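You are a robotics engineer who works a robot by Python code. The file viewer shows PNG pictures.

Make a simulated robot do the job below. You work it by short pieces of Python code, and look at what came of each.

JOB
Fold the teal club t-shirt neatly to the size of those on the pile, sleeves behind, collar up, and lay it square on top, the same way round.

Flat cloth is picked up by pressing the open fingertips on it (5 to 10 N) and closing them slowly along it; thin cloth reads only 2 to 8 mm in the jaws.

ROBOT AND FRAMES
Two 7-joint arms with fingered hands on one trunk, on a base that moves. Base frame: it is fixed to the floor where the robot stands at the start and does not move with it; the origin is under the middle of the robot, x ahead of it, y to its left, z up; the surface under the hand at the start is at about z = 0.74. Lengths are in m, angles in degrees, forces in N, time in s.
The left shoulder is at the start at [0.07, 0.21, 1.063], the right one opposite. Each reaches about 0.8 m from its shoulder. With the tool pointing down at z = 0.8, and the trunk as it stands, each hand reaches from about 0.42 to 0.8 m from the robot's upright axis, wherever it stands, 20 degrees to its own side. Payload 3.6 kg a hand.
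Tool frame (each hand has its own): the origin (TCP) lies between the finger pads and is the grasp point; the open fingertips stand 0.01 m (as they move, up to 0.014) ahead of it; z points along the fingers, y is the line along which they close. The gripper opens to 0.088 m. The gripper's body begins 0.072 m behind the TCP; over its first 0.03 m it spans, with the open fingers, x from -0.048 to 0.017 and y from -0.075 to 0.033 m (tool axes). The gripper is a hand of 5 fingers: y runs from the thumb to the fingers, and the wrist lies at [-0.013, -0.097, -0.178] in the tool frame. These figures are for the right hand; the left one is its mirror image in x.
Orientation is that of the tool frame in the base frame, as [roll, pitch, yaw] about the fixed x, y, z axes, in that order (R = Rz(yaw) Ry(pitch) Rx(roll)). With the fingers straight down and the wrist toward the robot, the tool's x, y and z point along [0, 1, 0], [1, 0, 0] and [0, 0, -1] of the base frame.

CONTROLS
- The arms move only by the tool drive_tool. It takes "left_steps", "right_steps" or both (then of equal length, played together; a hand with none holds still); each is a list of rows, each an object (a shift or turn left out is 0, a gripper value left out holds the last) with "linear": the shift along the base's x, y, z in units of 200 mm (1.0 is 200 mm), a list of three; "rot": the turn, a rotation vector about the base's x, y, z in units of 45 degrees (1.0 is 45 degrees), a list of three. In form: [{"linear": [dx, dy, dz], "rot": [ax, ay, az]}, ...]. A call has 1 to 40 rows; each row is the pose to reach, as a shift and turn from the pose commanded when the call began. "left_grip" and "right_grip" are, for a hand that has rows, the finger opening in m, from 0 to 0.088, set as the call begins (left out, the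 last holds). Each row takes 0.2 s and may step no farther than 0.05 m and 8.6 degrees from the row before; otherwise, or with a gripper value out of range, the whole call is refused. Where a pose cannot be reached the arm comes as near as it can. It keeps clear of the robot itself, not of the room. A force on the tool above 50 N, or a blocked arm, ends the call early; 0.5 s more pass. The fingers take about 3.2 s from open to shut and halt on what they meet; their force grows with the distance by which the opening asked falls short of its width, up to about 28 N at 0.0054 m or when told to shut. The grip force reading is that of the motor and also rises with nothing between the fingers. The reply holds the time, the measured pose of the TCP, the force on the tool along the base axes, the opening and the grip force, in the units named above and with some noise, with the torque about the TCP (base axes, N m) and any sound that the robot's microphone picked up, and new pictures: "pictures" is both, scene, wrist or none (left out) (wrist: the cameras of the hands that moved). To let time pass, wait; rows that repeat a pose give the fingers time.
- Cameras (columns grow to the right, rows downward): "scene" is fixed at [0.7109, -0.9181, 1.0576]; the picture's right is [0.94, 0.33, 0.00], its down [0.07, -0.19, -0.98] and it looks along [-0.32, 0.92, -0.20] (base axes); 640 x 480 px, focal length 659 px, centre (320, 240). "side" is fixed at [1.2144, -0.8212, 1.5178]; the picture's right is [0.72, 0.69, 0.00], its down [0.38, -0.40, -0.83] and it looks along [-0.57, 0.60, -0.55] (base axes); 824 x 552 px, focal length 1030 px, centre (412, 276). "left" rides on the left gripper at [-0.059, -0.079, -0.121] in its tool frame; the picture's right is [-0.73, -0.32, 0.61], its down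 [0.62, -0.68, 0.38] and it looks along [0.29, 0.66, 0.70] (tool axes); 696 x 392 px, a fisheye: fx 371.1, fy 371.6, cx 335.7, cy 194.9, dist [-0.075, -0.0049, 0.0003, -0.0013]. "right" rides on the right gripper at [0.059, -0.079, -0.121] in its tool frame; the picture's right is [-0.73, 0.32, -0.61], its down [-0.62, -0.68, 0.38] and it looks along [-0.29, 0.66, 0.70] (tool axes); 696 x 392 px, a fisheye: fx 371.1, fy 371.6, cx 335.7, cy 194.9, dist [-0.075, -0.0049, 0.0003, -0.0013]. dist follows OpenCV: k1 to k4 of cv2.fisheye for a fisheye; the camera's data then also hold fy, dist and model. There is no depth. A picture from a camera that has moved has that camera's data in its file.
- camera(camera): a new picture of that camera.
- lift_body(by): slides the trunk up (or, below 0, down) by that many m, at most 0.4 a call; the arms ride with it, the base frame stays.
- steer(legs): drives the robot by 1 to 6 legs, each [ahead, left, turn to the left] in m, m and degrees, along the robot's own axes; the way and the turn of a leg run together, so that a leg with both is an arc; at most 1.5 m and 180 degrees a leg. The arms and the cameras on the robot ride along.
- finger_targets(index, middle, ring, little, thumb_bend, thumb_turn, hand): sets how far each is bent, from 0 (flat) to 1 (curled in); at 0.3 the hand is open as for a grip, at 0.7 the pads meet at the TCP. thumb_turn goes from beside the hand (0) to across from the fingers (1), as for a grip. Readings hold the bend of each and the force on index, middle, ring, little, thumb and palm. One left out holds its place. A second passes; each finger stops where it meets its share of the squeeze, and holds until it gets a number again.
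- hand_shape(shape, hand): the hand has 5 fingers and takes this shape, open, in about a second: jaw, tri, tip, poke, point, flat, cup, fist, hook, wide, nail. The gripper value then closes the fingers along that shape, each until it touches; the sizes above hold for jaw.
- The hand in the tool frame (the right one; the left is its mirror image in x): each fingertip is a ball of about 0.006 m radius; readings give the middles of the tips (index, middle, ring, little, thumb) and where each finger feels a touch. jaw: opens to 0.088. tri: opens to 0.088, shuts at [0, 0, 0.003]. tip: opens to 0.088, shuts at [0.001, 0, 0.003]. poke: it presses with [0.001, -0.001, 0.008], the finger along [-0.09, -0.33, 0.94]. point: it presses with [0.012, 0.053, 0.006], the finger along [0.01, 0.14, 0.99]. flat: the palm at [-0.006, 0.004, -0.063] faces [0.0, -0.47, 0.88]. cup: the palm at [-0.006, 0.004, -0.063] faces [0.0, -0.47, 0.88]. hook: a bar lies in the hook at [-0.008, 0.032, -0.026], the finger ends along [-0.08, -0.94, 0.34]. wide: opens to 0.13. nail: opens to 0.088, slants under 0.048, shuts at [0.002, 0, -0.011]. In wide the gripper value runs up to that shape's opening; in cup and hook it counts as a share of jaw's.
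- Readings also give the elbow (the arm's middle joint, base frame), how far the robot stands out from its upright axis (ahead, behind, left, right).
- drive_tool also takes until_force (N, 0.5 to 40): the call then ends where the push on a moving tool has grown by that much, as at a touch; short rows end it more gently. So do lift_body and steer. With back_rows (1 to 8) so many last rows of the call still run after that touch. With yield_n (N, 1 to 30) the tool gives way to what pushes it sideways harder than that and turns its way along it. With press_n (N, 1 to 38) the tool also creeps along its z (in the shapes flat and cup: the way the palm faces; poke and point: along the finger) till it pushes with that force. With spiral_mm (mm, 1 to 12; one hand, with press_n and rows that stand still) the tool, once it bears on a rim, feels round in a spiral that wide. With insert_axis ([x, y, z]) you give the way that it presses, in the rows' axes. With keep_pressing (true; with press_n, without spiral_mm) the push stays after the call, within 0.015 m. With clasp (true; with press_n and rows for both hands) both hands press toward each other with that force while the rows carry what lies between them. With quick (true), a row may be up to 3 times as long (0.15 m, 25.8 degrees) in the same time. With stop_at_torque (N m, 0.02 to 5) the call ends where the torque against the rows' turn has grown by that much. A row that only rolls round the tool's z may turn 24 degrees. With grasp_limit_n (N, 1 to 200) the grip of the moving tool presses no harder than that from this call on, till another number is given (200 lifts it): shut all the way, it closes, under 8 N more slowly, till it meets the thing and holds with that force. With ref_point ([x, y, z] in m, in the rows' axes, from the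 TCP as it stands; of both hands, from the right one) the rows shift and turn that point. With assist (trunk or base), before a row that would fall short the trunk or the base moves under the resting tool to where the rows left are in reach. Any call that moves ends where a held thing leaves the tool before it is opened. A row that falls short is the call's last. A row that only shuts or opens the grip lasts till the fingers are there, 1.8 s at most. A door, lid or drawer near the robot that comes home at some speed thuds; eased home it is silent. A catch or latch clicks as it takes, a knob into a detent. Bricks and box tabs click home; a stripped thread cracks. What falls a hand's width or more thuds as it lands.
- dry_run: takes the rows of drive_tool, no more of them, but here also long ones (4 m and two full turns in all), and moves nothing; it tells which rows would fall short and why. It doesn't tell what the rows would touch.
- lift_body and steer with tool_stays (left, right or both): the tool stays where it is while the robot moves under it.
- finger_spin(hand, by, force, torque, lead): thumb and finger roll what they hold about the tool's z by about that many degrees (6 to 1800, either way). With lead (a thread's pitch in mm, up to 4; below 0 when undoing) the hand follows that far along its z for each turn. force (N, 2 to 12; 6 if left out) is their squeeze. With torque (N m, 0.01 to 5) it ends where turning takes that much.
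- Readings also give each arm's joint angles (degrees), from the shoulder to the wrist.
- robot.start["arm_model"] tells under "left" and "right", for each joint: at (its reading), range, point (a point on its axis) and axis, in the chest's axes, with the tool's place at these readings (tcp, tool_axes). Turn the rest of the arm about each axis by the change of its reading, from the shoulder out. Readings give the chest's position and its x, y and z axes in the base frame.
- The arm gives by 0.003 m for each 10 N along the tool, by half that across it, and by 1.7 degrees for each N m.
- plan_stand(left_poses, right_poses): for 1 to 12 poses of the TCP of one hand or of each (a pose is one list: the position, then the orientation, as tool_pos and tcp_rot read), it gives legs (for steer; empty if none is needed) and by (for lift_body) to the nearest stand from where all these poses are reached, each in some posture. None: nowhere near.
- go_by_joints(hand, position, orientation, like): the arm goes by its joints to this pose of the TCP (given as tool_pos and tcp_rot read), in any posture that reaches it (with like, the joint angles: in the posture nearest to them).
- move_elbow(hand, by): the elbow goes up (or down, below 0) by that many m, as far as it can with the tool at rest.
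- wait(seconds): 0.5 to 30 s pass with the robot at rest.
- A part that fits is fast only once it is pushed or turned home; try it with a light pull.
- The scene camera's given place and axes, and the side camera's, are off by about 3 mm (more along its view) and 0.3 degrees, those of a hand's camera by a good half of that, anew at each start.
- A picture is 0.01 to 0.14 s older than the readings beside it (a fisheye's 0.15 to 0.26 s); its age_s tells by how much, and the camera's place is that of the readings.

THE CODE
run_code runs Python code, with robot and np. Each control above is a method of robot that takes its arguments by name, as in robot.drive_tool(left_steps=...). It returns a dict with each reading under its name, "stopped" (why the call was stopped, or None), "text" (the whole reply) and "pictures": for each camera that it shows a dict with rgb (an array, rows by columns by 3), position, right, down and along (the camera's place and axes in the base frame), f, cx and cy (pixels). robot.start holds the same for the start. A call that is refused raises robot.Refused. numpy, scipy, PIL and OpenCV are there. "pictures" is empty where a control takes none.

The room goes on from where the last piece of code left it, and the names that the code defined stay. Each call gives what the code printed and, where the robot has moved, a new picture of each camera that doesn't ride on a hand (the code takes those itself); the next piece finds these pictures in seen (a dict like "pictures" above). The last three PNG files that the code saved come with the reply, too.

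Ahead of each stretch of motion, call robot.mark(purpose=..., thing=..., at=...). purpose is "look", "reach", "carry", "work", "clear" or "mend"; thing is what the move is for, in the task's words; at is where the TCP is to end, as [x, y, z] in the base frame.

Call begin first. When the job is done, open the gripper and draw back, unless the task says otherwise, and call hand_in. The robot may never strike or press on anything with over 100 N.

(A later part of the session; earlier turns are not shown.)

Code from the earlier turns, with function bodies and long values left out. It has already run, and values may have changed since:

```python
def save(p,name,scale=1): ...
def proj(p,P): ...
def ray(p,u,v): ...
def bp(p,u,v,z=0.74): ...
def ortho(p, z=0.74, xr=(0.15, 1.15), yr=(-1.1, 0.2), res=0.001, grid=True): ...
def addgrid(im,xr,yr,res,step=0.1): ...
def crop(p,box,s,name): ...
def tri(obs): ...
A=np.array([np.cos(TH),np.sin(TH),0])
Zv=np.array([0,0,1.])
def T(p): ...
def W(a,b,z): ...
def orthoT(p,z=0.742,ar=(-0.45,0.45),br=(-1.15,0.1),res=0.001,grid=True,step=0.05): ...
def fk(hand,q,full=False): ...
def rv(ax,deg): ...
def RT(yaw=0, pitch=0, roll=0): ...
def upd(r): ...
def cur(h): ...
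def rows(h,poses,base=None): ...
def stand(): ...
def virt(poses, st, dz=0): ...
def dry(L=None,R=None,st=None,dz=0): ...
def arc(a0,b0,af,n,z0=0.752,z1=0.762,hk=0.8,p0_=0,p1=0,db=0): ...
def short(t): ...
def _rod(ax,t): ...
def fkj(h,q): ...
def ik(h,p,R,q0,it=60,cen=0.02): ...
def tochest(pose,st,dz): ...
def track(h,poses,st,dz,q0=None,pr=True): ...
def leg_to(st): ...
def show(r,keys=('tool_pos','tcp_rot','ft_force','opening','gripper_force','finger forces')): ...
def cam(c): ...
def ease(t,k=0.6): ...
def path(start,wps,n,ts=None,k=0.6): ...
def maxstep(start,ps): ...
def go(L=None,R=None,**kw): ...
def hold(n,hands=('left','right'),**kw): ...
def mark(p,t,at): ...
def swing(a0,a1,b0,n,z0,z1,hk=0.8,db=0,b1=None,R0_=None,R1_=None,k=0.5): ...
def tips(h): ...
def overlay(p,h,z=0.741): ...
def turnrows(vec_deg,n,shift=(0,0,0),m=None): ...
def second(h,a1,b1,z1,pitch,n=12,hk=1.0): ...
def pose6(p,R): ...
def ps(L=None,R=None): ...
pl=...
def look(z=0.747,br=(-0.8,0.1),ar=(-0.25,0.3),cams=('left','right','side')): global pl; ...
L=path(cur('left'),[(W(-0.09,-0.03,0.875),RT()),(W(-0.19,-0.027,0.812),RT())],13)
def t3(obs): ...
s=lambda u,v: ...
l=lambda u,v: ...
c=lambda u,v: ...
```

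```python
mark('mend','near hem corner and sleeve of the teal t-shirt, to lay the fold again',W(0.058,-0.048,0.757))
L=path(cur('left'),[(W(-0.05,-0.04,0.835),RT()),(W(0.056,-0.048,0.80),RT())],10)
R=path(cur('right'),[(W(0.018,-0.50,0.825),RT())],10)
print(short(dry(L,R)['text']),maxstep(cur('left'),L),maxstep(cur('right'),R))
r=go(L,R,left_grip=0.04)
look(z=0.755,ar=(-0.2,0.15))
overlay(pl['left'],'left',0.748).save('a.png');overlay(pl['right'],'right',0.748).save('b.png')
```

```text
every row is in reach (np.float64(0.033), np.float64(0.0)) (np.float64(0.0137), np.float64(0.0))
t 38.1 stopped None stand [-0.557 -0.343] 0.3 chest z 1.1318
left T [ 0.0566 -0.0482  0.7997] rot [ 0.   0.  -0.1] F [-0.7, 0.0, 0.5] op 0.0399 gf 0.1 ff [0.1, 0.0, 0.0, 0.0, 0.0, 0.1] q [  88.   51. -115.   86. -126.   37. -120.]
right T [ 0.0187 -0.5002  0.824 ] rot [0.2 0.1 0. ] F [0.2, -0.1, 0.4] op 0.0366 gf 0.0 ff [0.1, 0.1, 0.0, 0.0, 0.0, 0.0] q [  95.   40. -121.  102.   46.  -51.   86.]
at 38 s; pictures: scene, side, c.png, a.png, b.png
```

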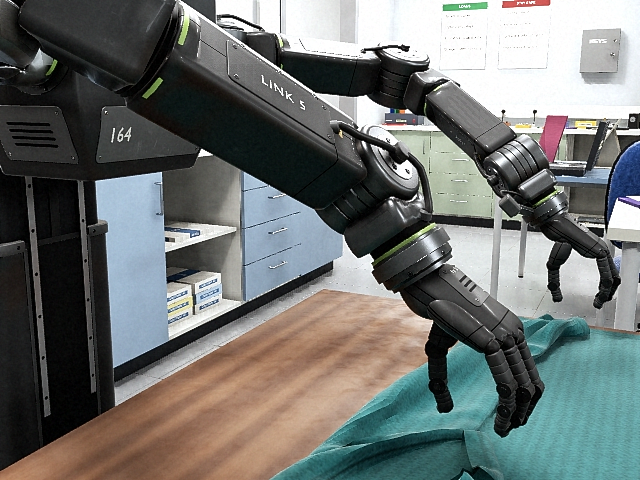

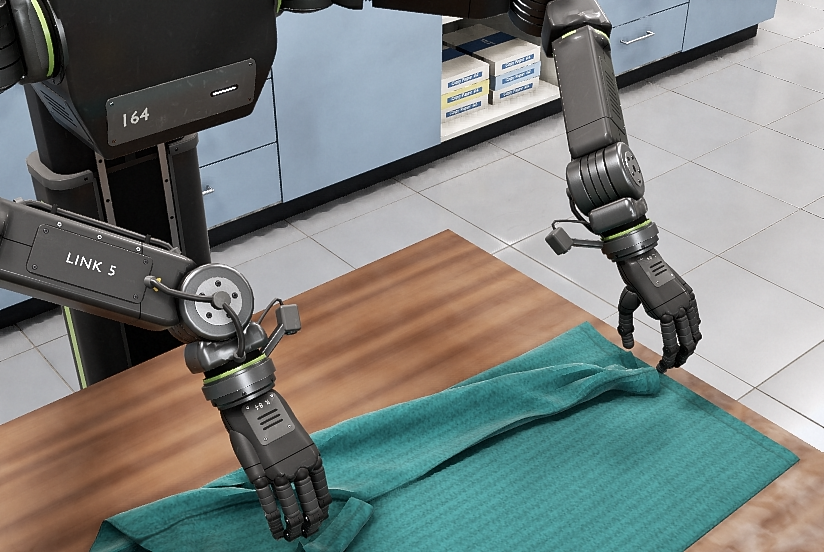

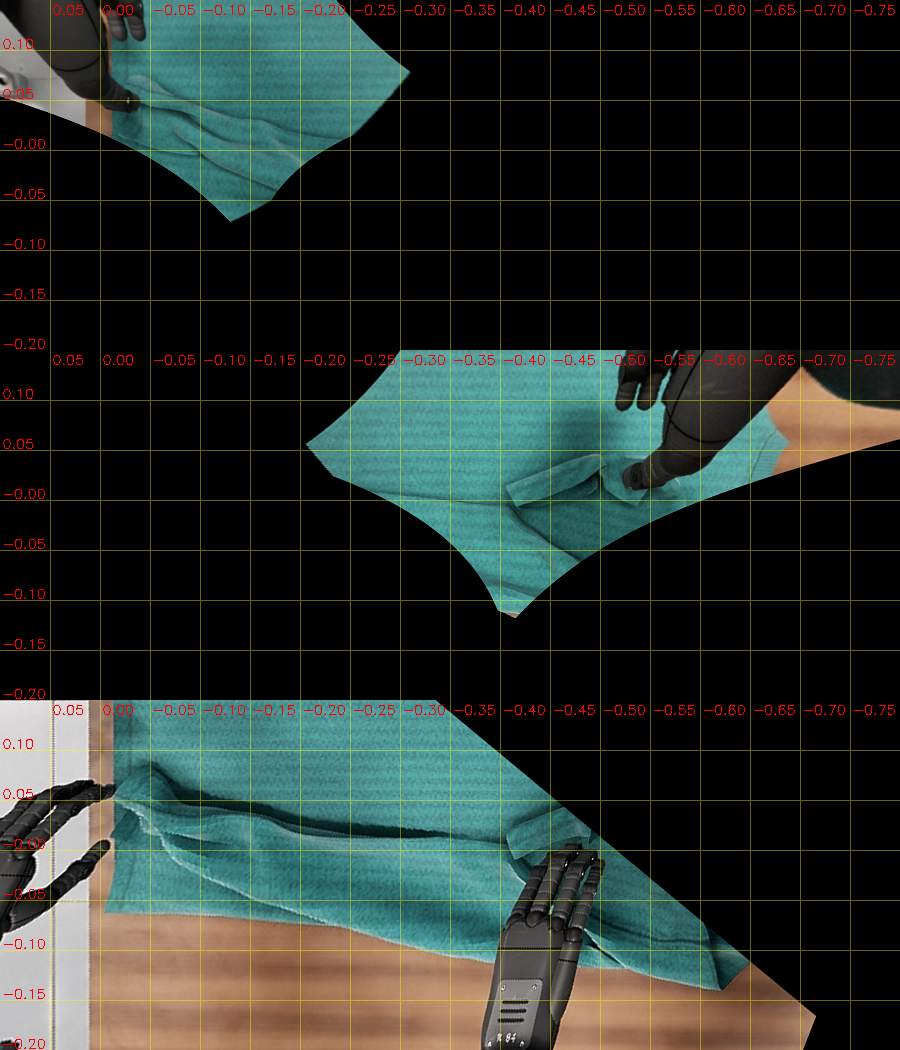

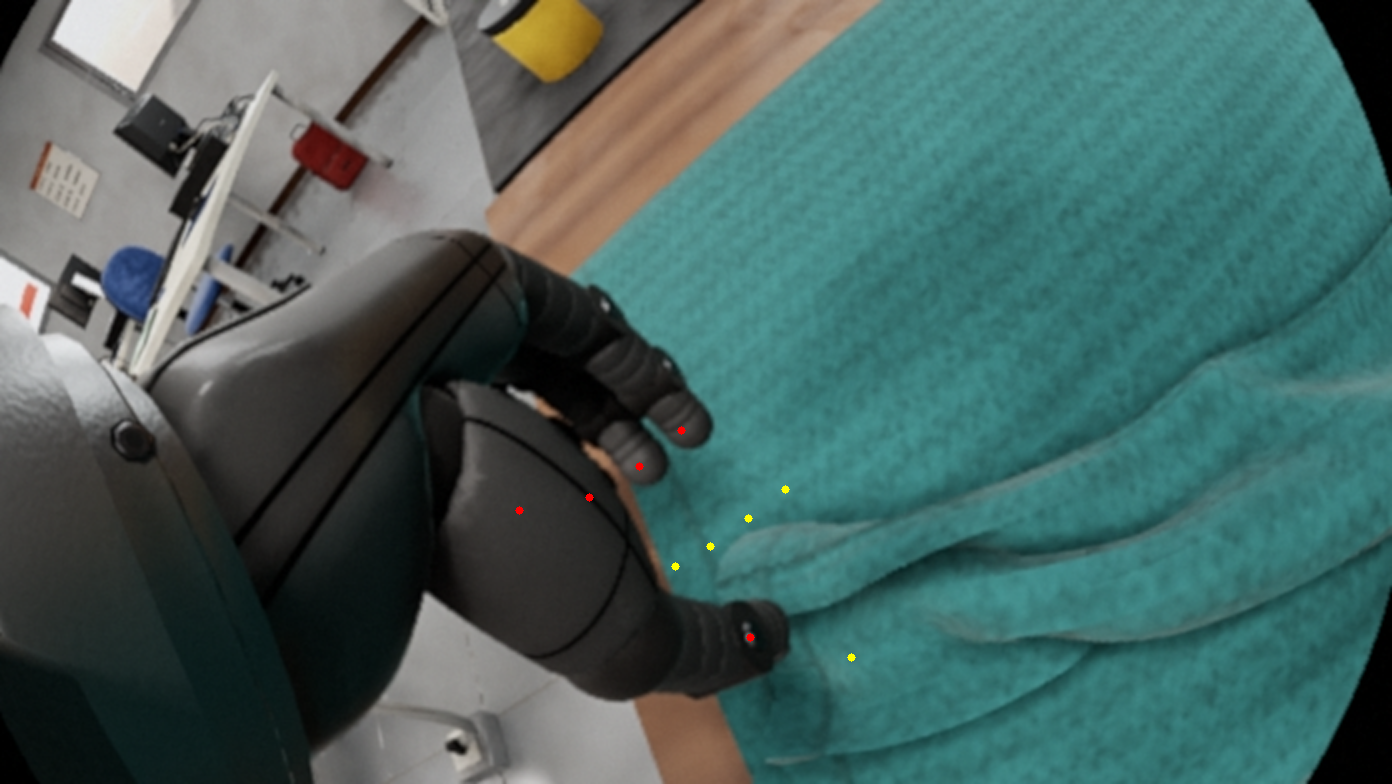

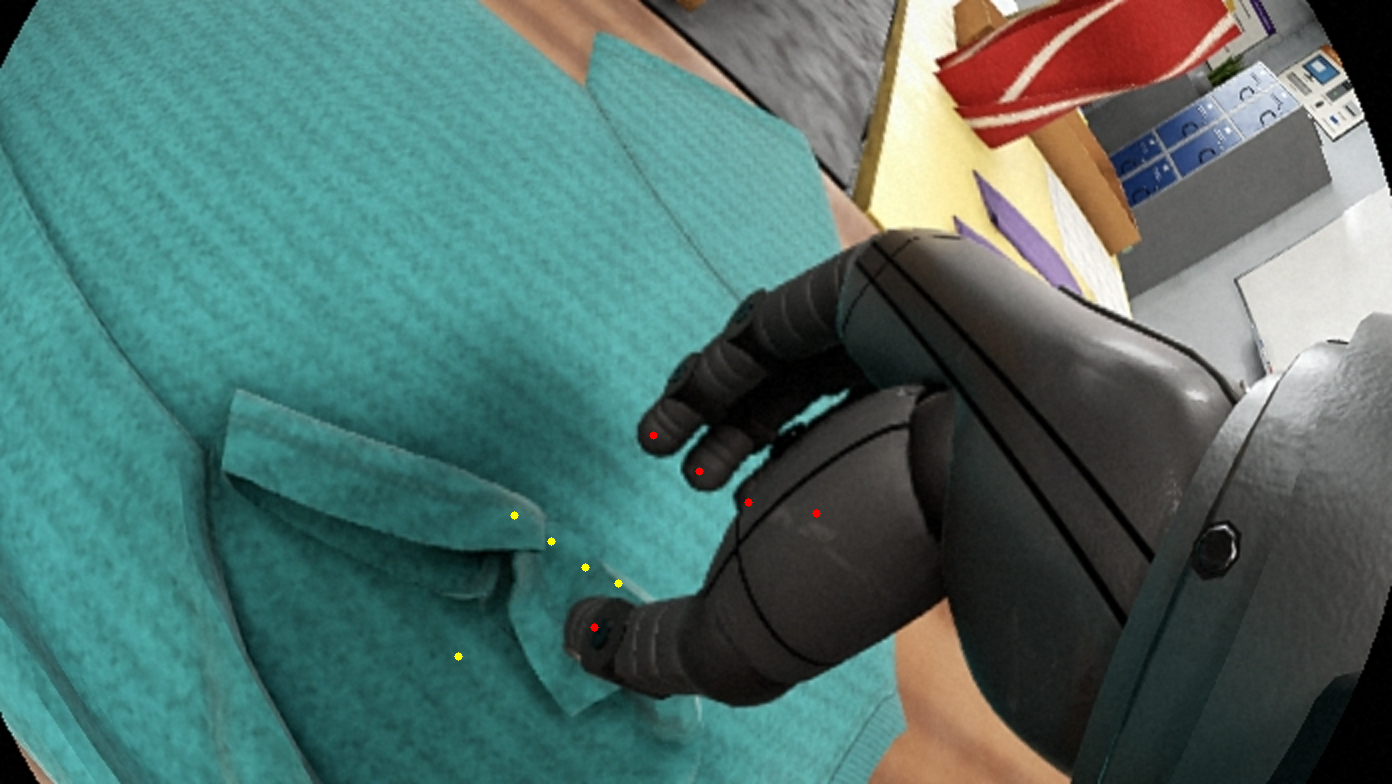

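```python
crop(pl['scene'],(400,400,560,480),8,'a.png')
crop(pl['side'],(260,470,420,552),8,'b.png')
crop(pl['right'],(90,170,380,392),4.5,'c.png')
```

```text
at 38 s; pictures: a.png, b.png, c.png
```

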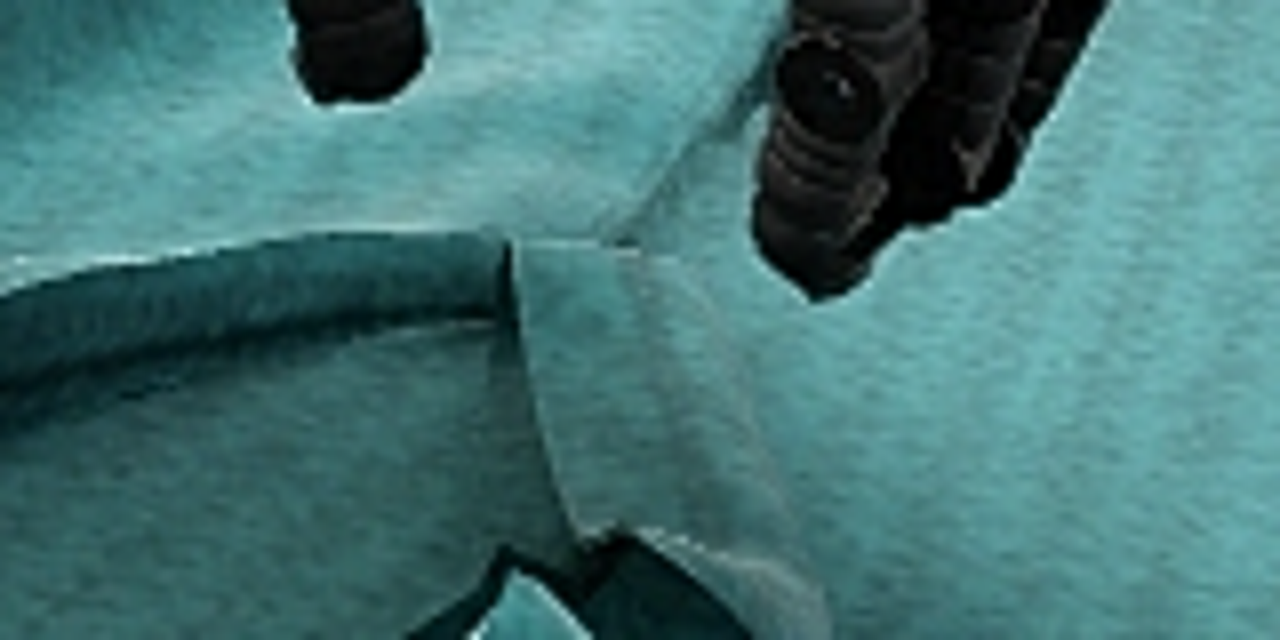

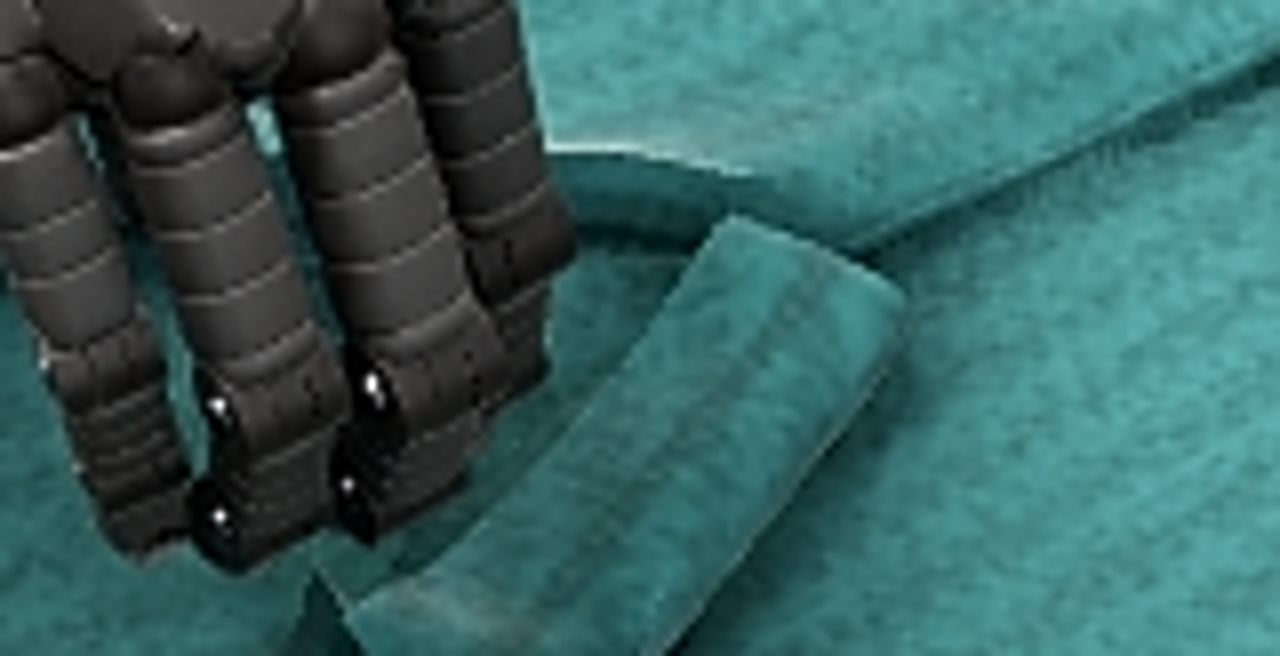

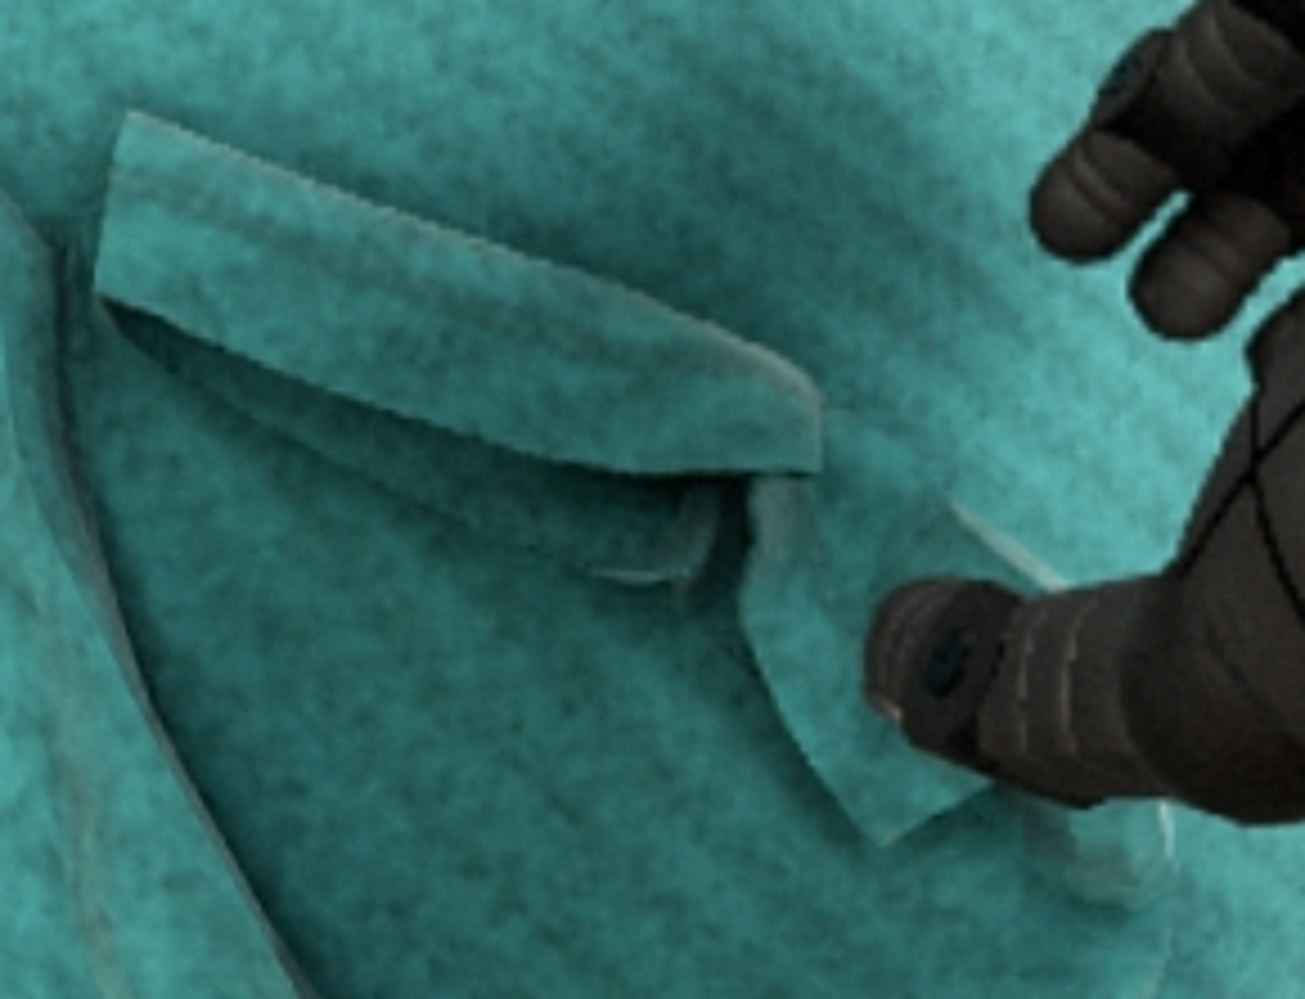

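```python
c=lambda u,v:(pl['scene'],400+u/8,400+v/8)
s=lambda u,v:(pl['side'],260+u/8,470+v/8)
g=lambda u,v:(pl['right'],90+u/4.5,170+v/4.5)
print('under corner',t3([s(730,215),g(97,297)]),t3([c(512,242),s(730,215),g(97,297)]))
print('nose end',t3([s(903,297),g(130,112)]))
print('kink',t3([s(350,610),g(820,470)]),t3([c(615,528),g(820,470)]))
for z in (0.75,0.756,0.762):
    print(z,[T(bp(*g(u,v),z)).round(3)[:2] for u,v in ((97,297),(450,430),(620,470),(820,470),(130,112),(520,260),(810,385),(450,510),(880,845))])
```

```text
under corner (array([-0.0068, -0.4164,  0.7568]), array([0.0011, 0.0011])) (array([-0.0094, -0.4163,  0.754 ]), array([0.0041, 0.0026, 0.0029]))
nose end (array([ 0.0153, -0.4052,  0.7528]), array([0.0004, 0.0004]))
kink (array([ 0.0278, -0.4983,  0.7732]), array([0.0018, 0.0018])) (array([ 0.0226, -0.502 ,  0.7709]), array([0.0053, 0.0053]))
0.75 [array([-0.005, -0.417]), array([ 0.011, -0.462]), array([ 0.021, -0.484]), array([ 0.039, -0.508]), array([ 0.016, -0.405]), array([ 0.036, -0.458]), array([ 0.048, -0.501]), array([ 0.002, -0.468]), array([-0.004, -0.539])]
0.756 [array([-0.007, -0.417]), array([ 0.009, -0.462]), array([ 0.019, -0.482]), array([ 0.036, -0.506]), array([ 0.014, -0.406]), array([ 0.033, -0.457]), array([ 0.045, -0.499]), array([ 0.001, -0.467]), array([-0.005, -0.536])]
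0.762 [array([-0.009, -0.418]), array([ 0.007, -0.461]), array([ 0.016, -0.481]), array([ 0.033, -0.504]), array([ 0.012, -0.407]), array([ 0.03 , -0.457]), array([ 0.042, -0.497]), array([-0.001, -0.466]), array([-0.007, -0.533])]
at 38 s; pictures: none, as the robot has not moved
```

```python
L=path(cur('left'),[(W(0.057,-0.046,0.7565),RT())],6)
R=path(cur('right'),[(W(0.022,-0.476,0.79),RT(yaw=13)),(W(0.022,-0.474,0.7575),RT(yaw=15))],6)
r=go(L,R,right_grip=0.05)
pa={c:cam(c) for c in ('left','right')}
save(pa['left'],'a.png',2);save(pa['right'],'b.png',2)
```

```text
t 39.8 stopped None stand [-0.557 -0.343] 0.3 chest z 1.1341
left T [ 0.0567 -0.0466  0.757 ] rot [ 0.   0.  -0.1] F [-0.2, 0.4, 1.0] op 0.0399 gf 0.0 ff [0.0, 0.0, 0.1, 0.0, 0.0, 0.0] q [  82.   48. -115.   81. -130.   33. -117.]
right T [ 0.0223 -0.474   0.7577] rot [-0.4 -0.1 14.7] F [-0.1, 0.4, 0.4] op 0.0488 gf 0.1 ff [0.0, 0.1, 0.0, 0.0, 0.0, 0.0] q [  87.   35. -123.   92.   39.  -37.   78.]
at 40 s; pictures: scene, side, a.png, b.png
```

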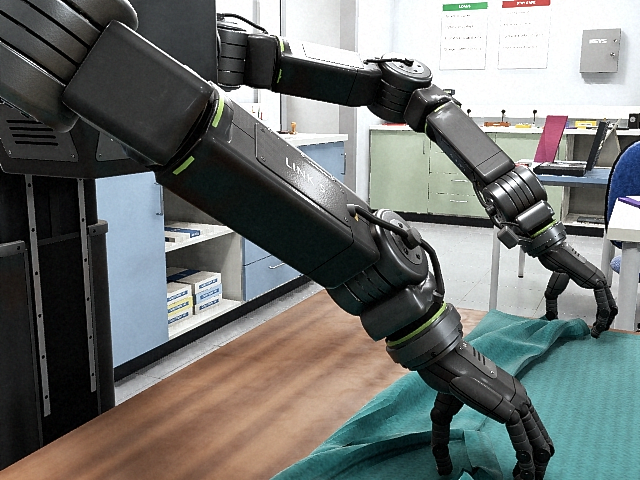

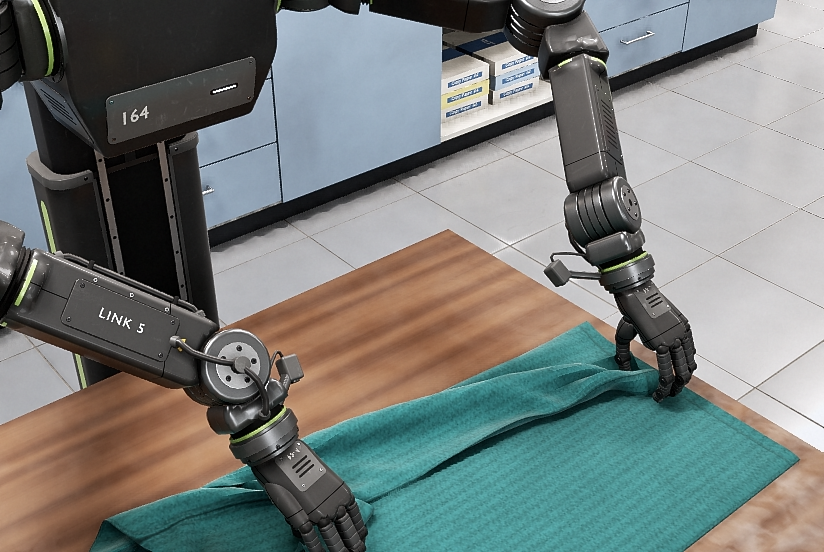

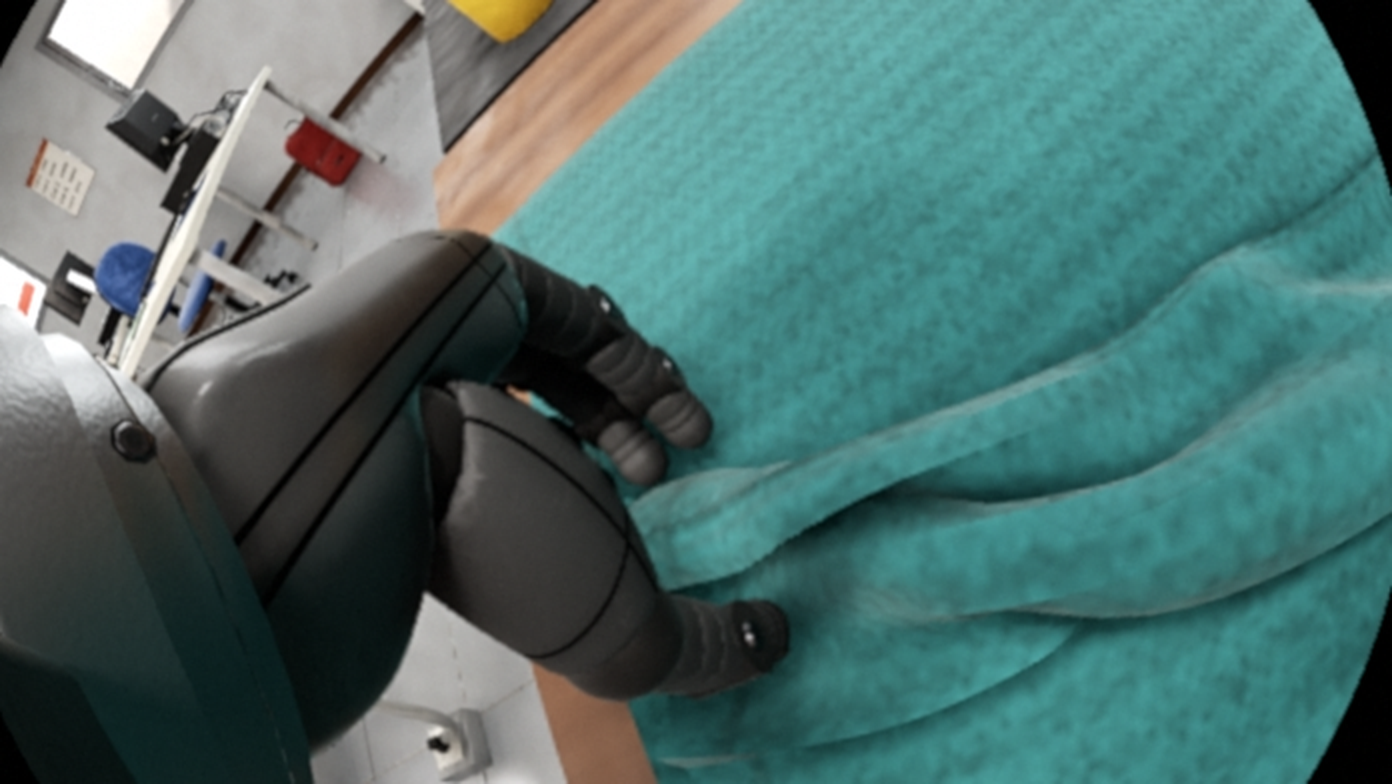

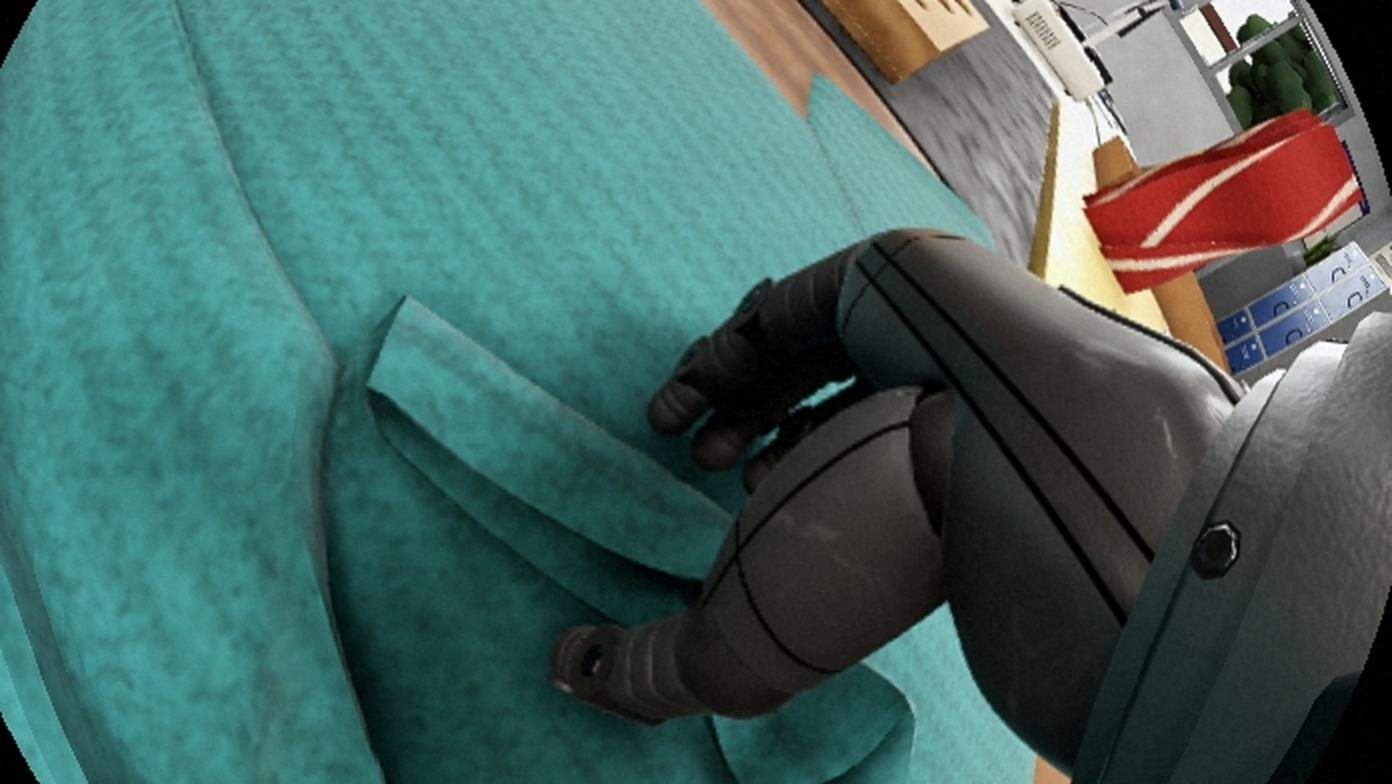

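```python
d=rv(Zv,15)@A
r=upd(robot.drive_tool(left_steps=turnrows((0,0,0),11),right_steps=turnrows((0,0,0),11,shift=d*0.026,m=7),left_grip=0,right_grip=0,grasp_limit_n=14));show(r)
print(r['left_fingertips'],r['right_fingertips'])
pa={c:cam(c) for c in ('left','right')}
save(pa['left'],'a.png',2);save(pa['right'],'b.png',2)
```

```text
t 42.6 stopped None stand [-0.557 -0.343] 0.3 chest z 1.1341
left T [ 0.0567 -0.0464  0.7569] rot [ 0.   0.  -0.1] F [0.0, 0.4, 1.2] op 0.0 gf 13.6 ff [0.1, 0.0, 0.1, 0.0, 0.1, 0.0] q [  82.   48. -115.   81. -130.   33. -117.]
right T [ 0.0473 -0.4675  0.758 ] rot [-0.4 -0.1 14.6] F [-0.4, 0.3, 0.2] op 0.0 gf 13.9 ff [0.0, 0.0, 0.0, 0.1, 0.0, 0.0] q [  87.   31. -123.   85.   45.  -34.   74.]
[[-0.0063, 0.0031, 0.004], [0.0085, 0.0009, 0.0039], [0.0226, -0.0015, 0.0007], [0.0366, 0.0014, -0.0104], [0.0, -0.0069, 0.0031]] [[0.0081, -0.0004, 0.0033], [-0.009, -0.0004, 0.0052], [-0.0225, -0.0007, 0.0006], [-0.0358, 0.0013, -0.0099], [-0.0004, -0.0083, 0.0025]]
at 43 s; pictures: scene, side, a.png, b.png
```

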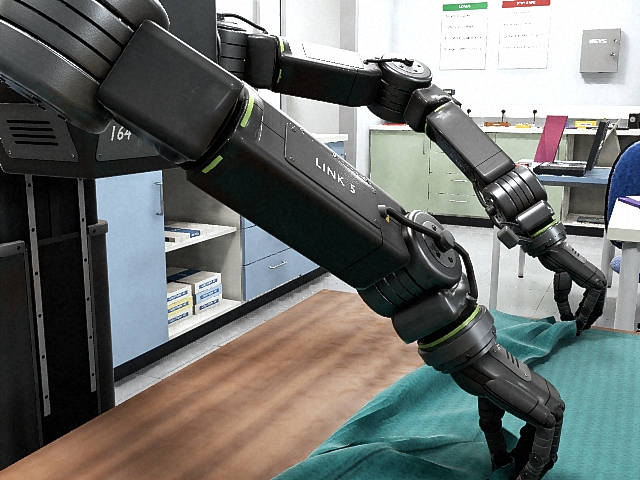

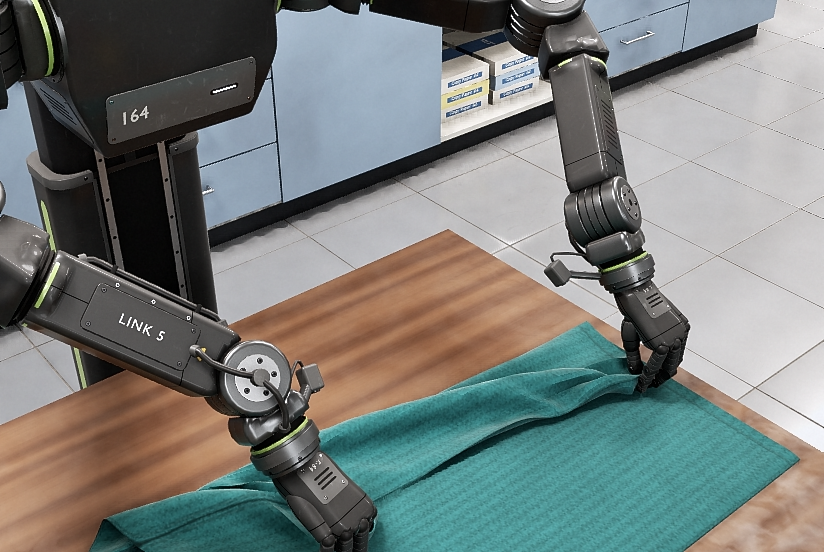

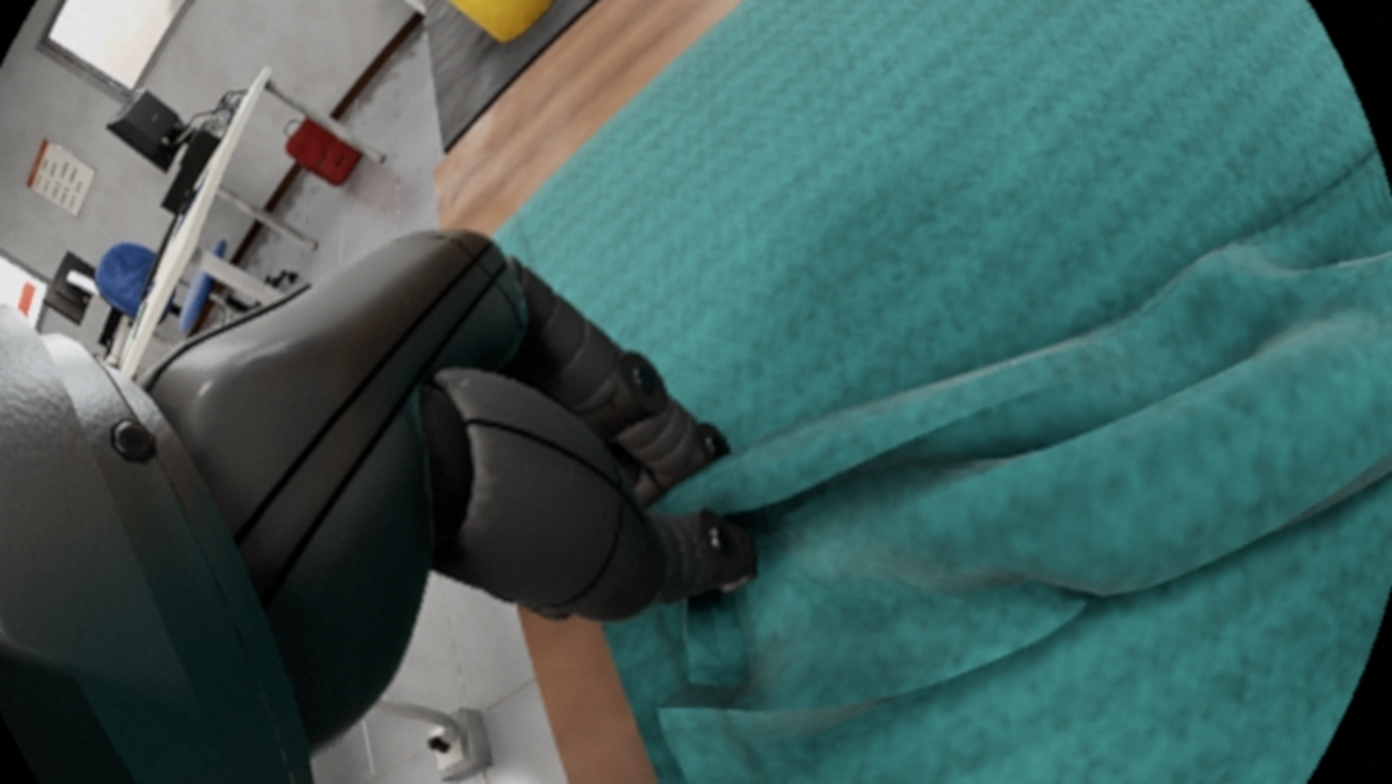

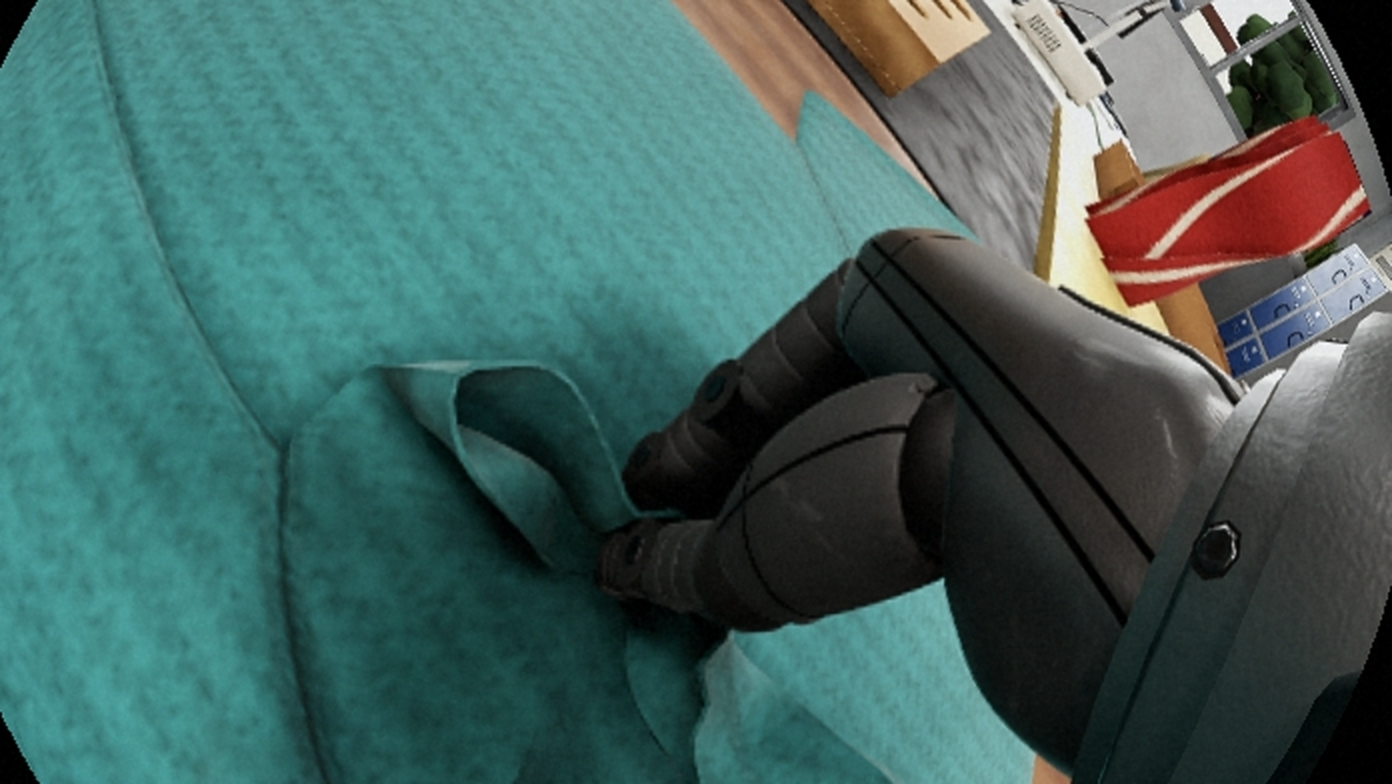

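```python
L=path(cur('left'),[(W(0.0,-0.036,0.81),RT()),(W(-0.08,-0.03,0.842),RT()),(W(-0.158,-0.028,0.835),RT())],16)
R=path(cur('right'),[(W(0.0,-0.469,0.83),RT(yaw=12)),(W(-0.07,-0.473,0.885),RT(yaw=8)),(W(-0.142,-0.475,0.895),RT(yaw=5,pitch=5))],16)
t=dry(L,R)['text'];print(short(t),maxstep(cur('left'),L),maxstep(cur('right'),R))
if 'fall short' not in t:
    r=go(L,R);look(ar=(-0.25,0.1))
```

```text
every row is in reach (np.float64(0.0212), np.float64(0.0)) (np.float64(0.0228), np.float64(1.3))
t 46.8 stopped None stand [-0.557 -0.343] 0.3 chest z 1.1321
left T [-0.1576 -0.0277  0.8353] rot [0.  0.1 0.4] F [0.0, 0.3, 0.2] op 0.0 gf 14.0 ff [0.0, 0.1, 0.0, 0.0, 0.0, 0.0] q [  88.   88. -115.  136. -147.   52. -111.]
right T [-0.1417 -0.4744  0.8951] rot [-0.  -4.8  5.2] F [0.4, -0.2, -0.2] op 0.0 gf 13.7 ff [0.0, 0.0, 0.0, 0.0, 0.1, 0.0] q [ 103.   51. -121.  143.   34.  -74.  101.]
at 47 s; pictures: scene, side, a.png, b.png, c.png
```

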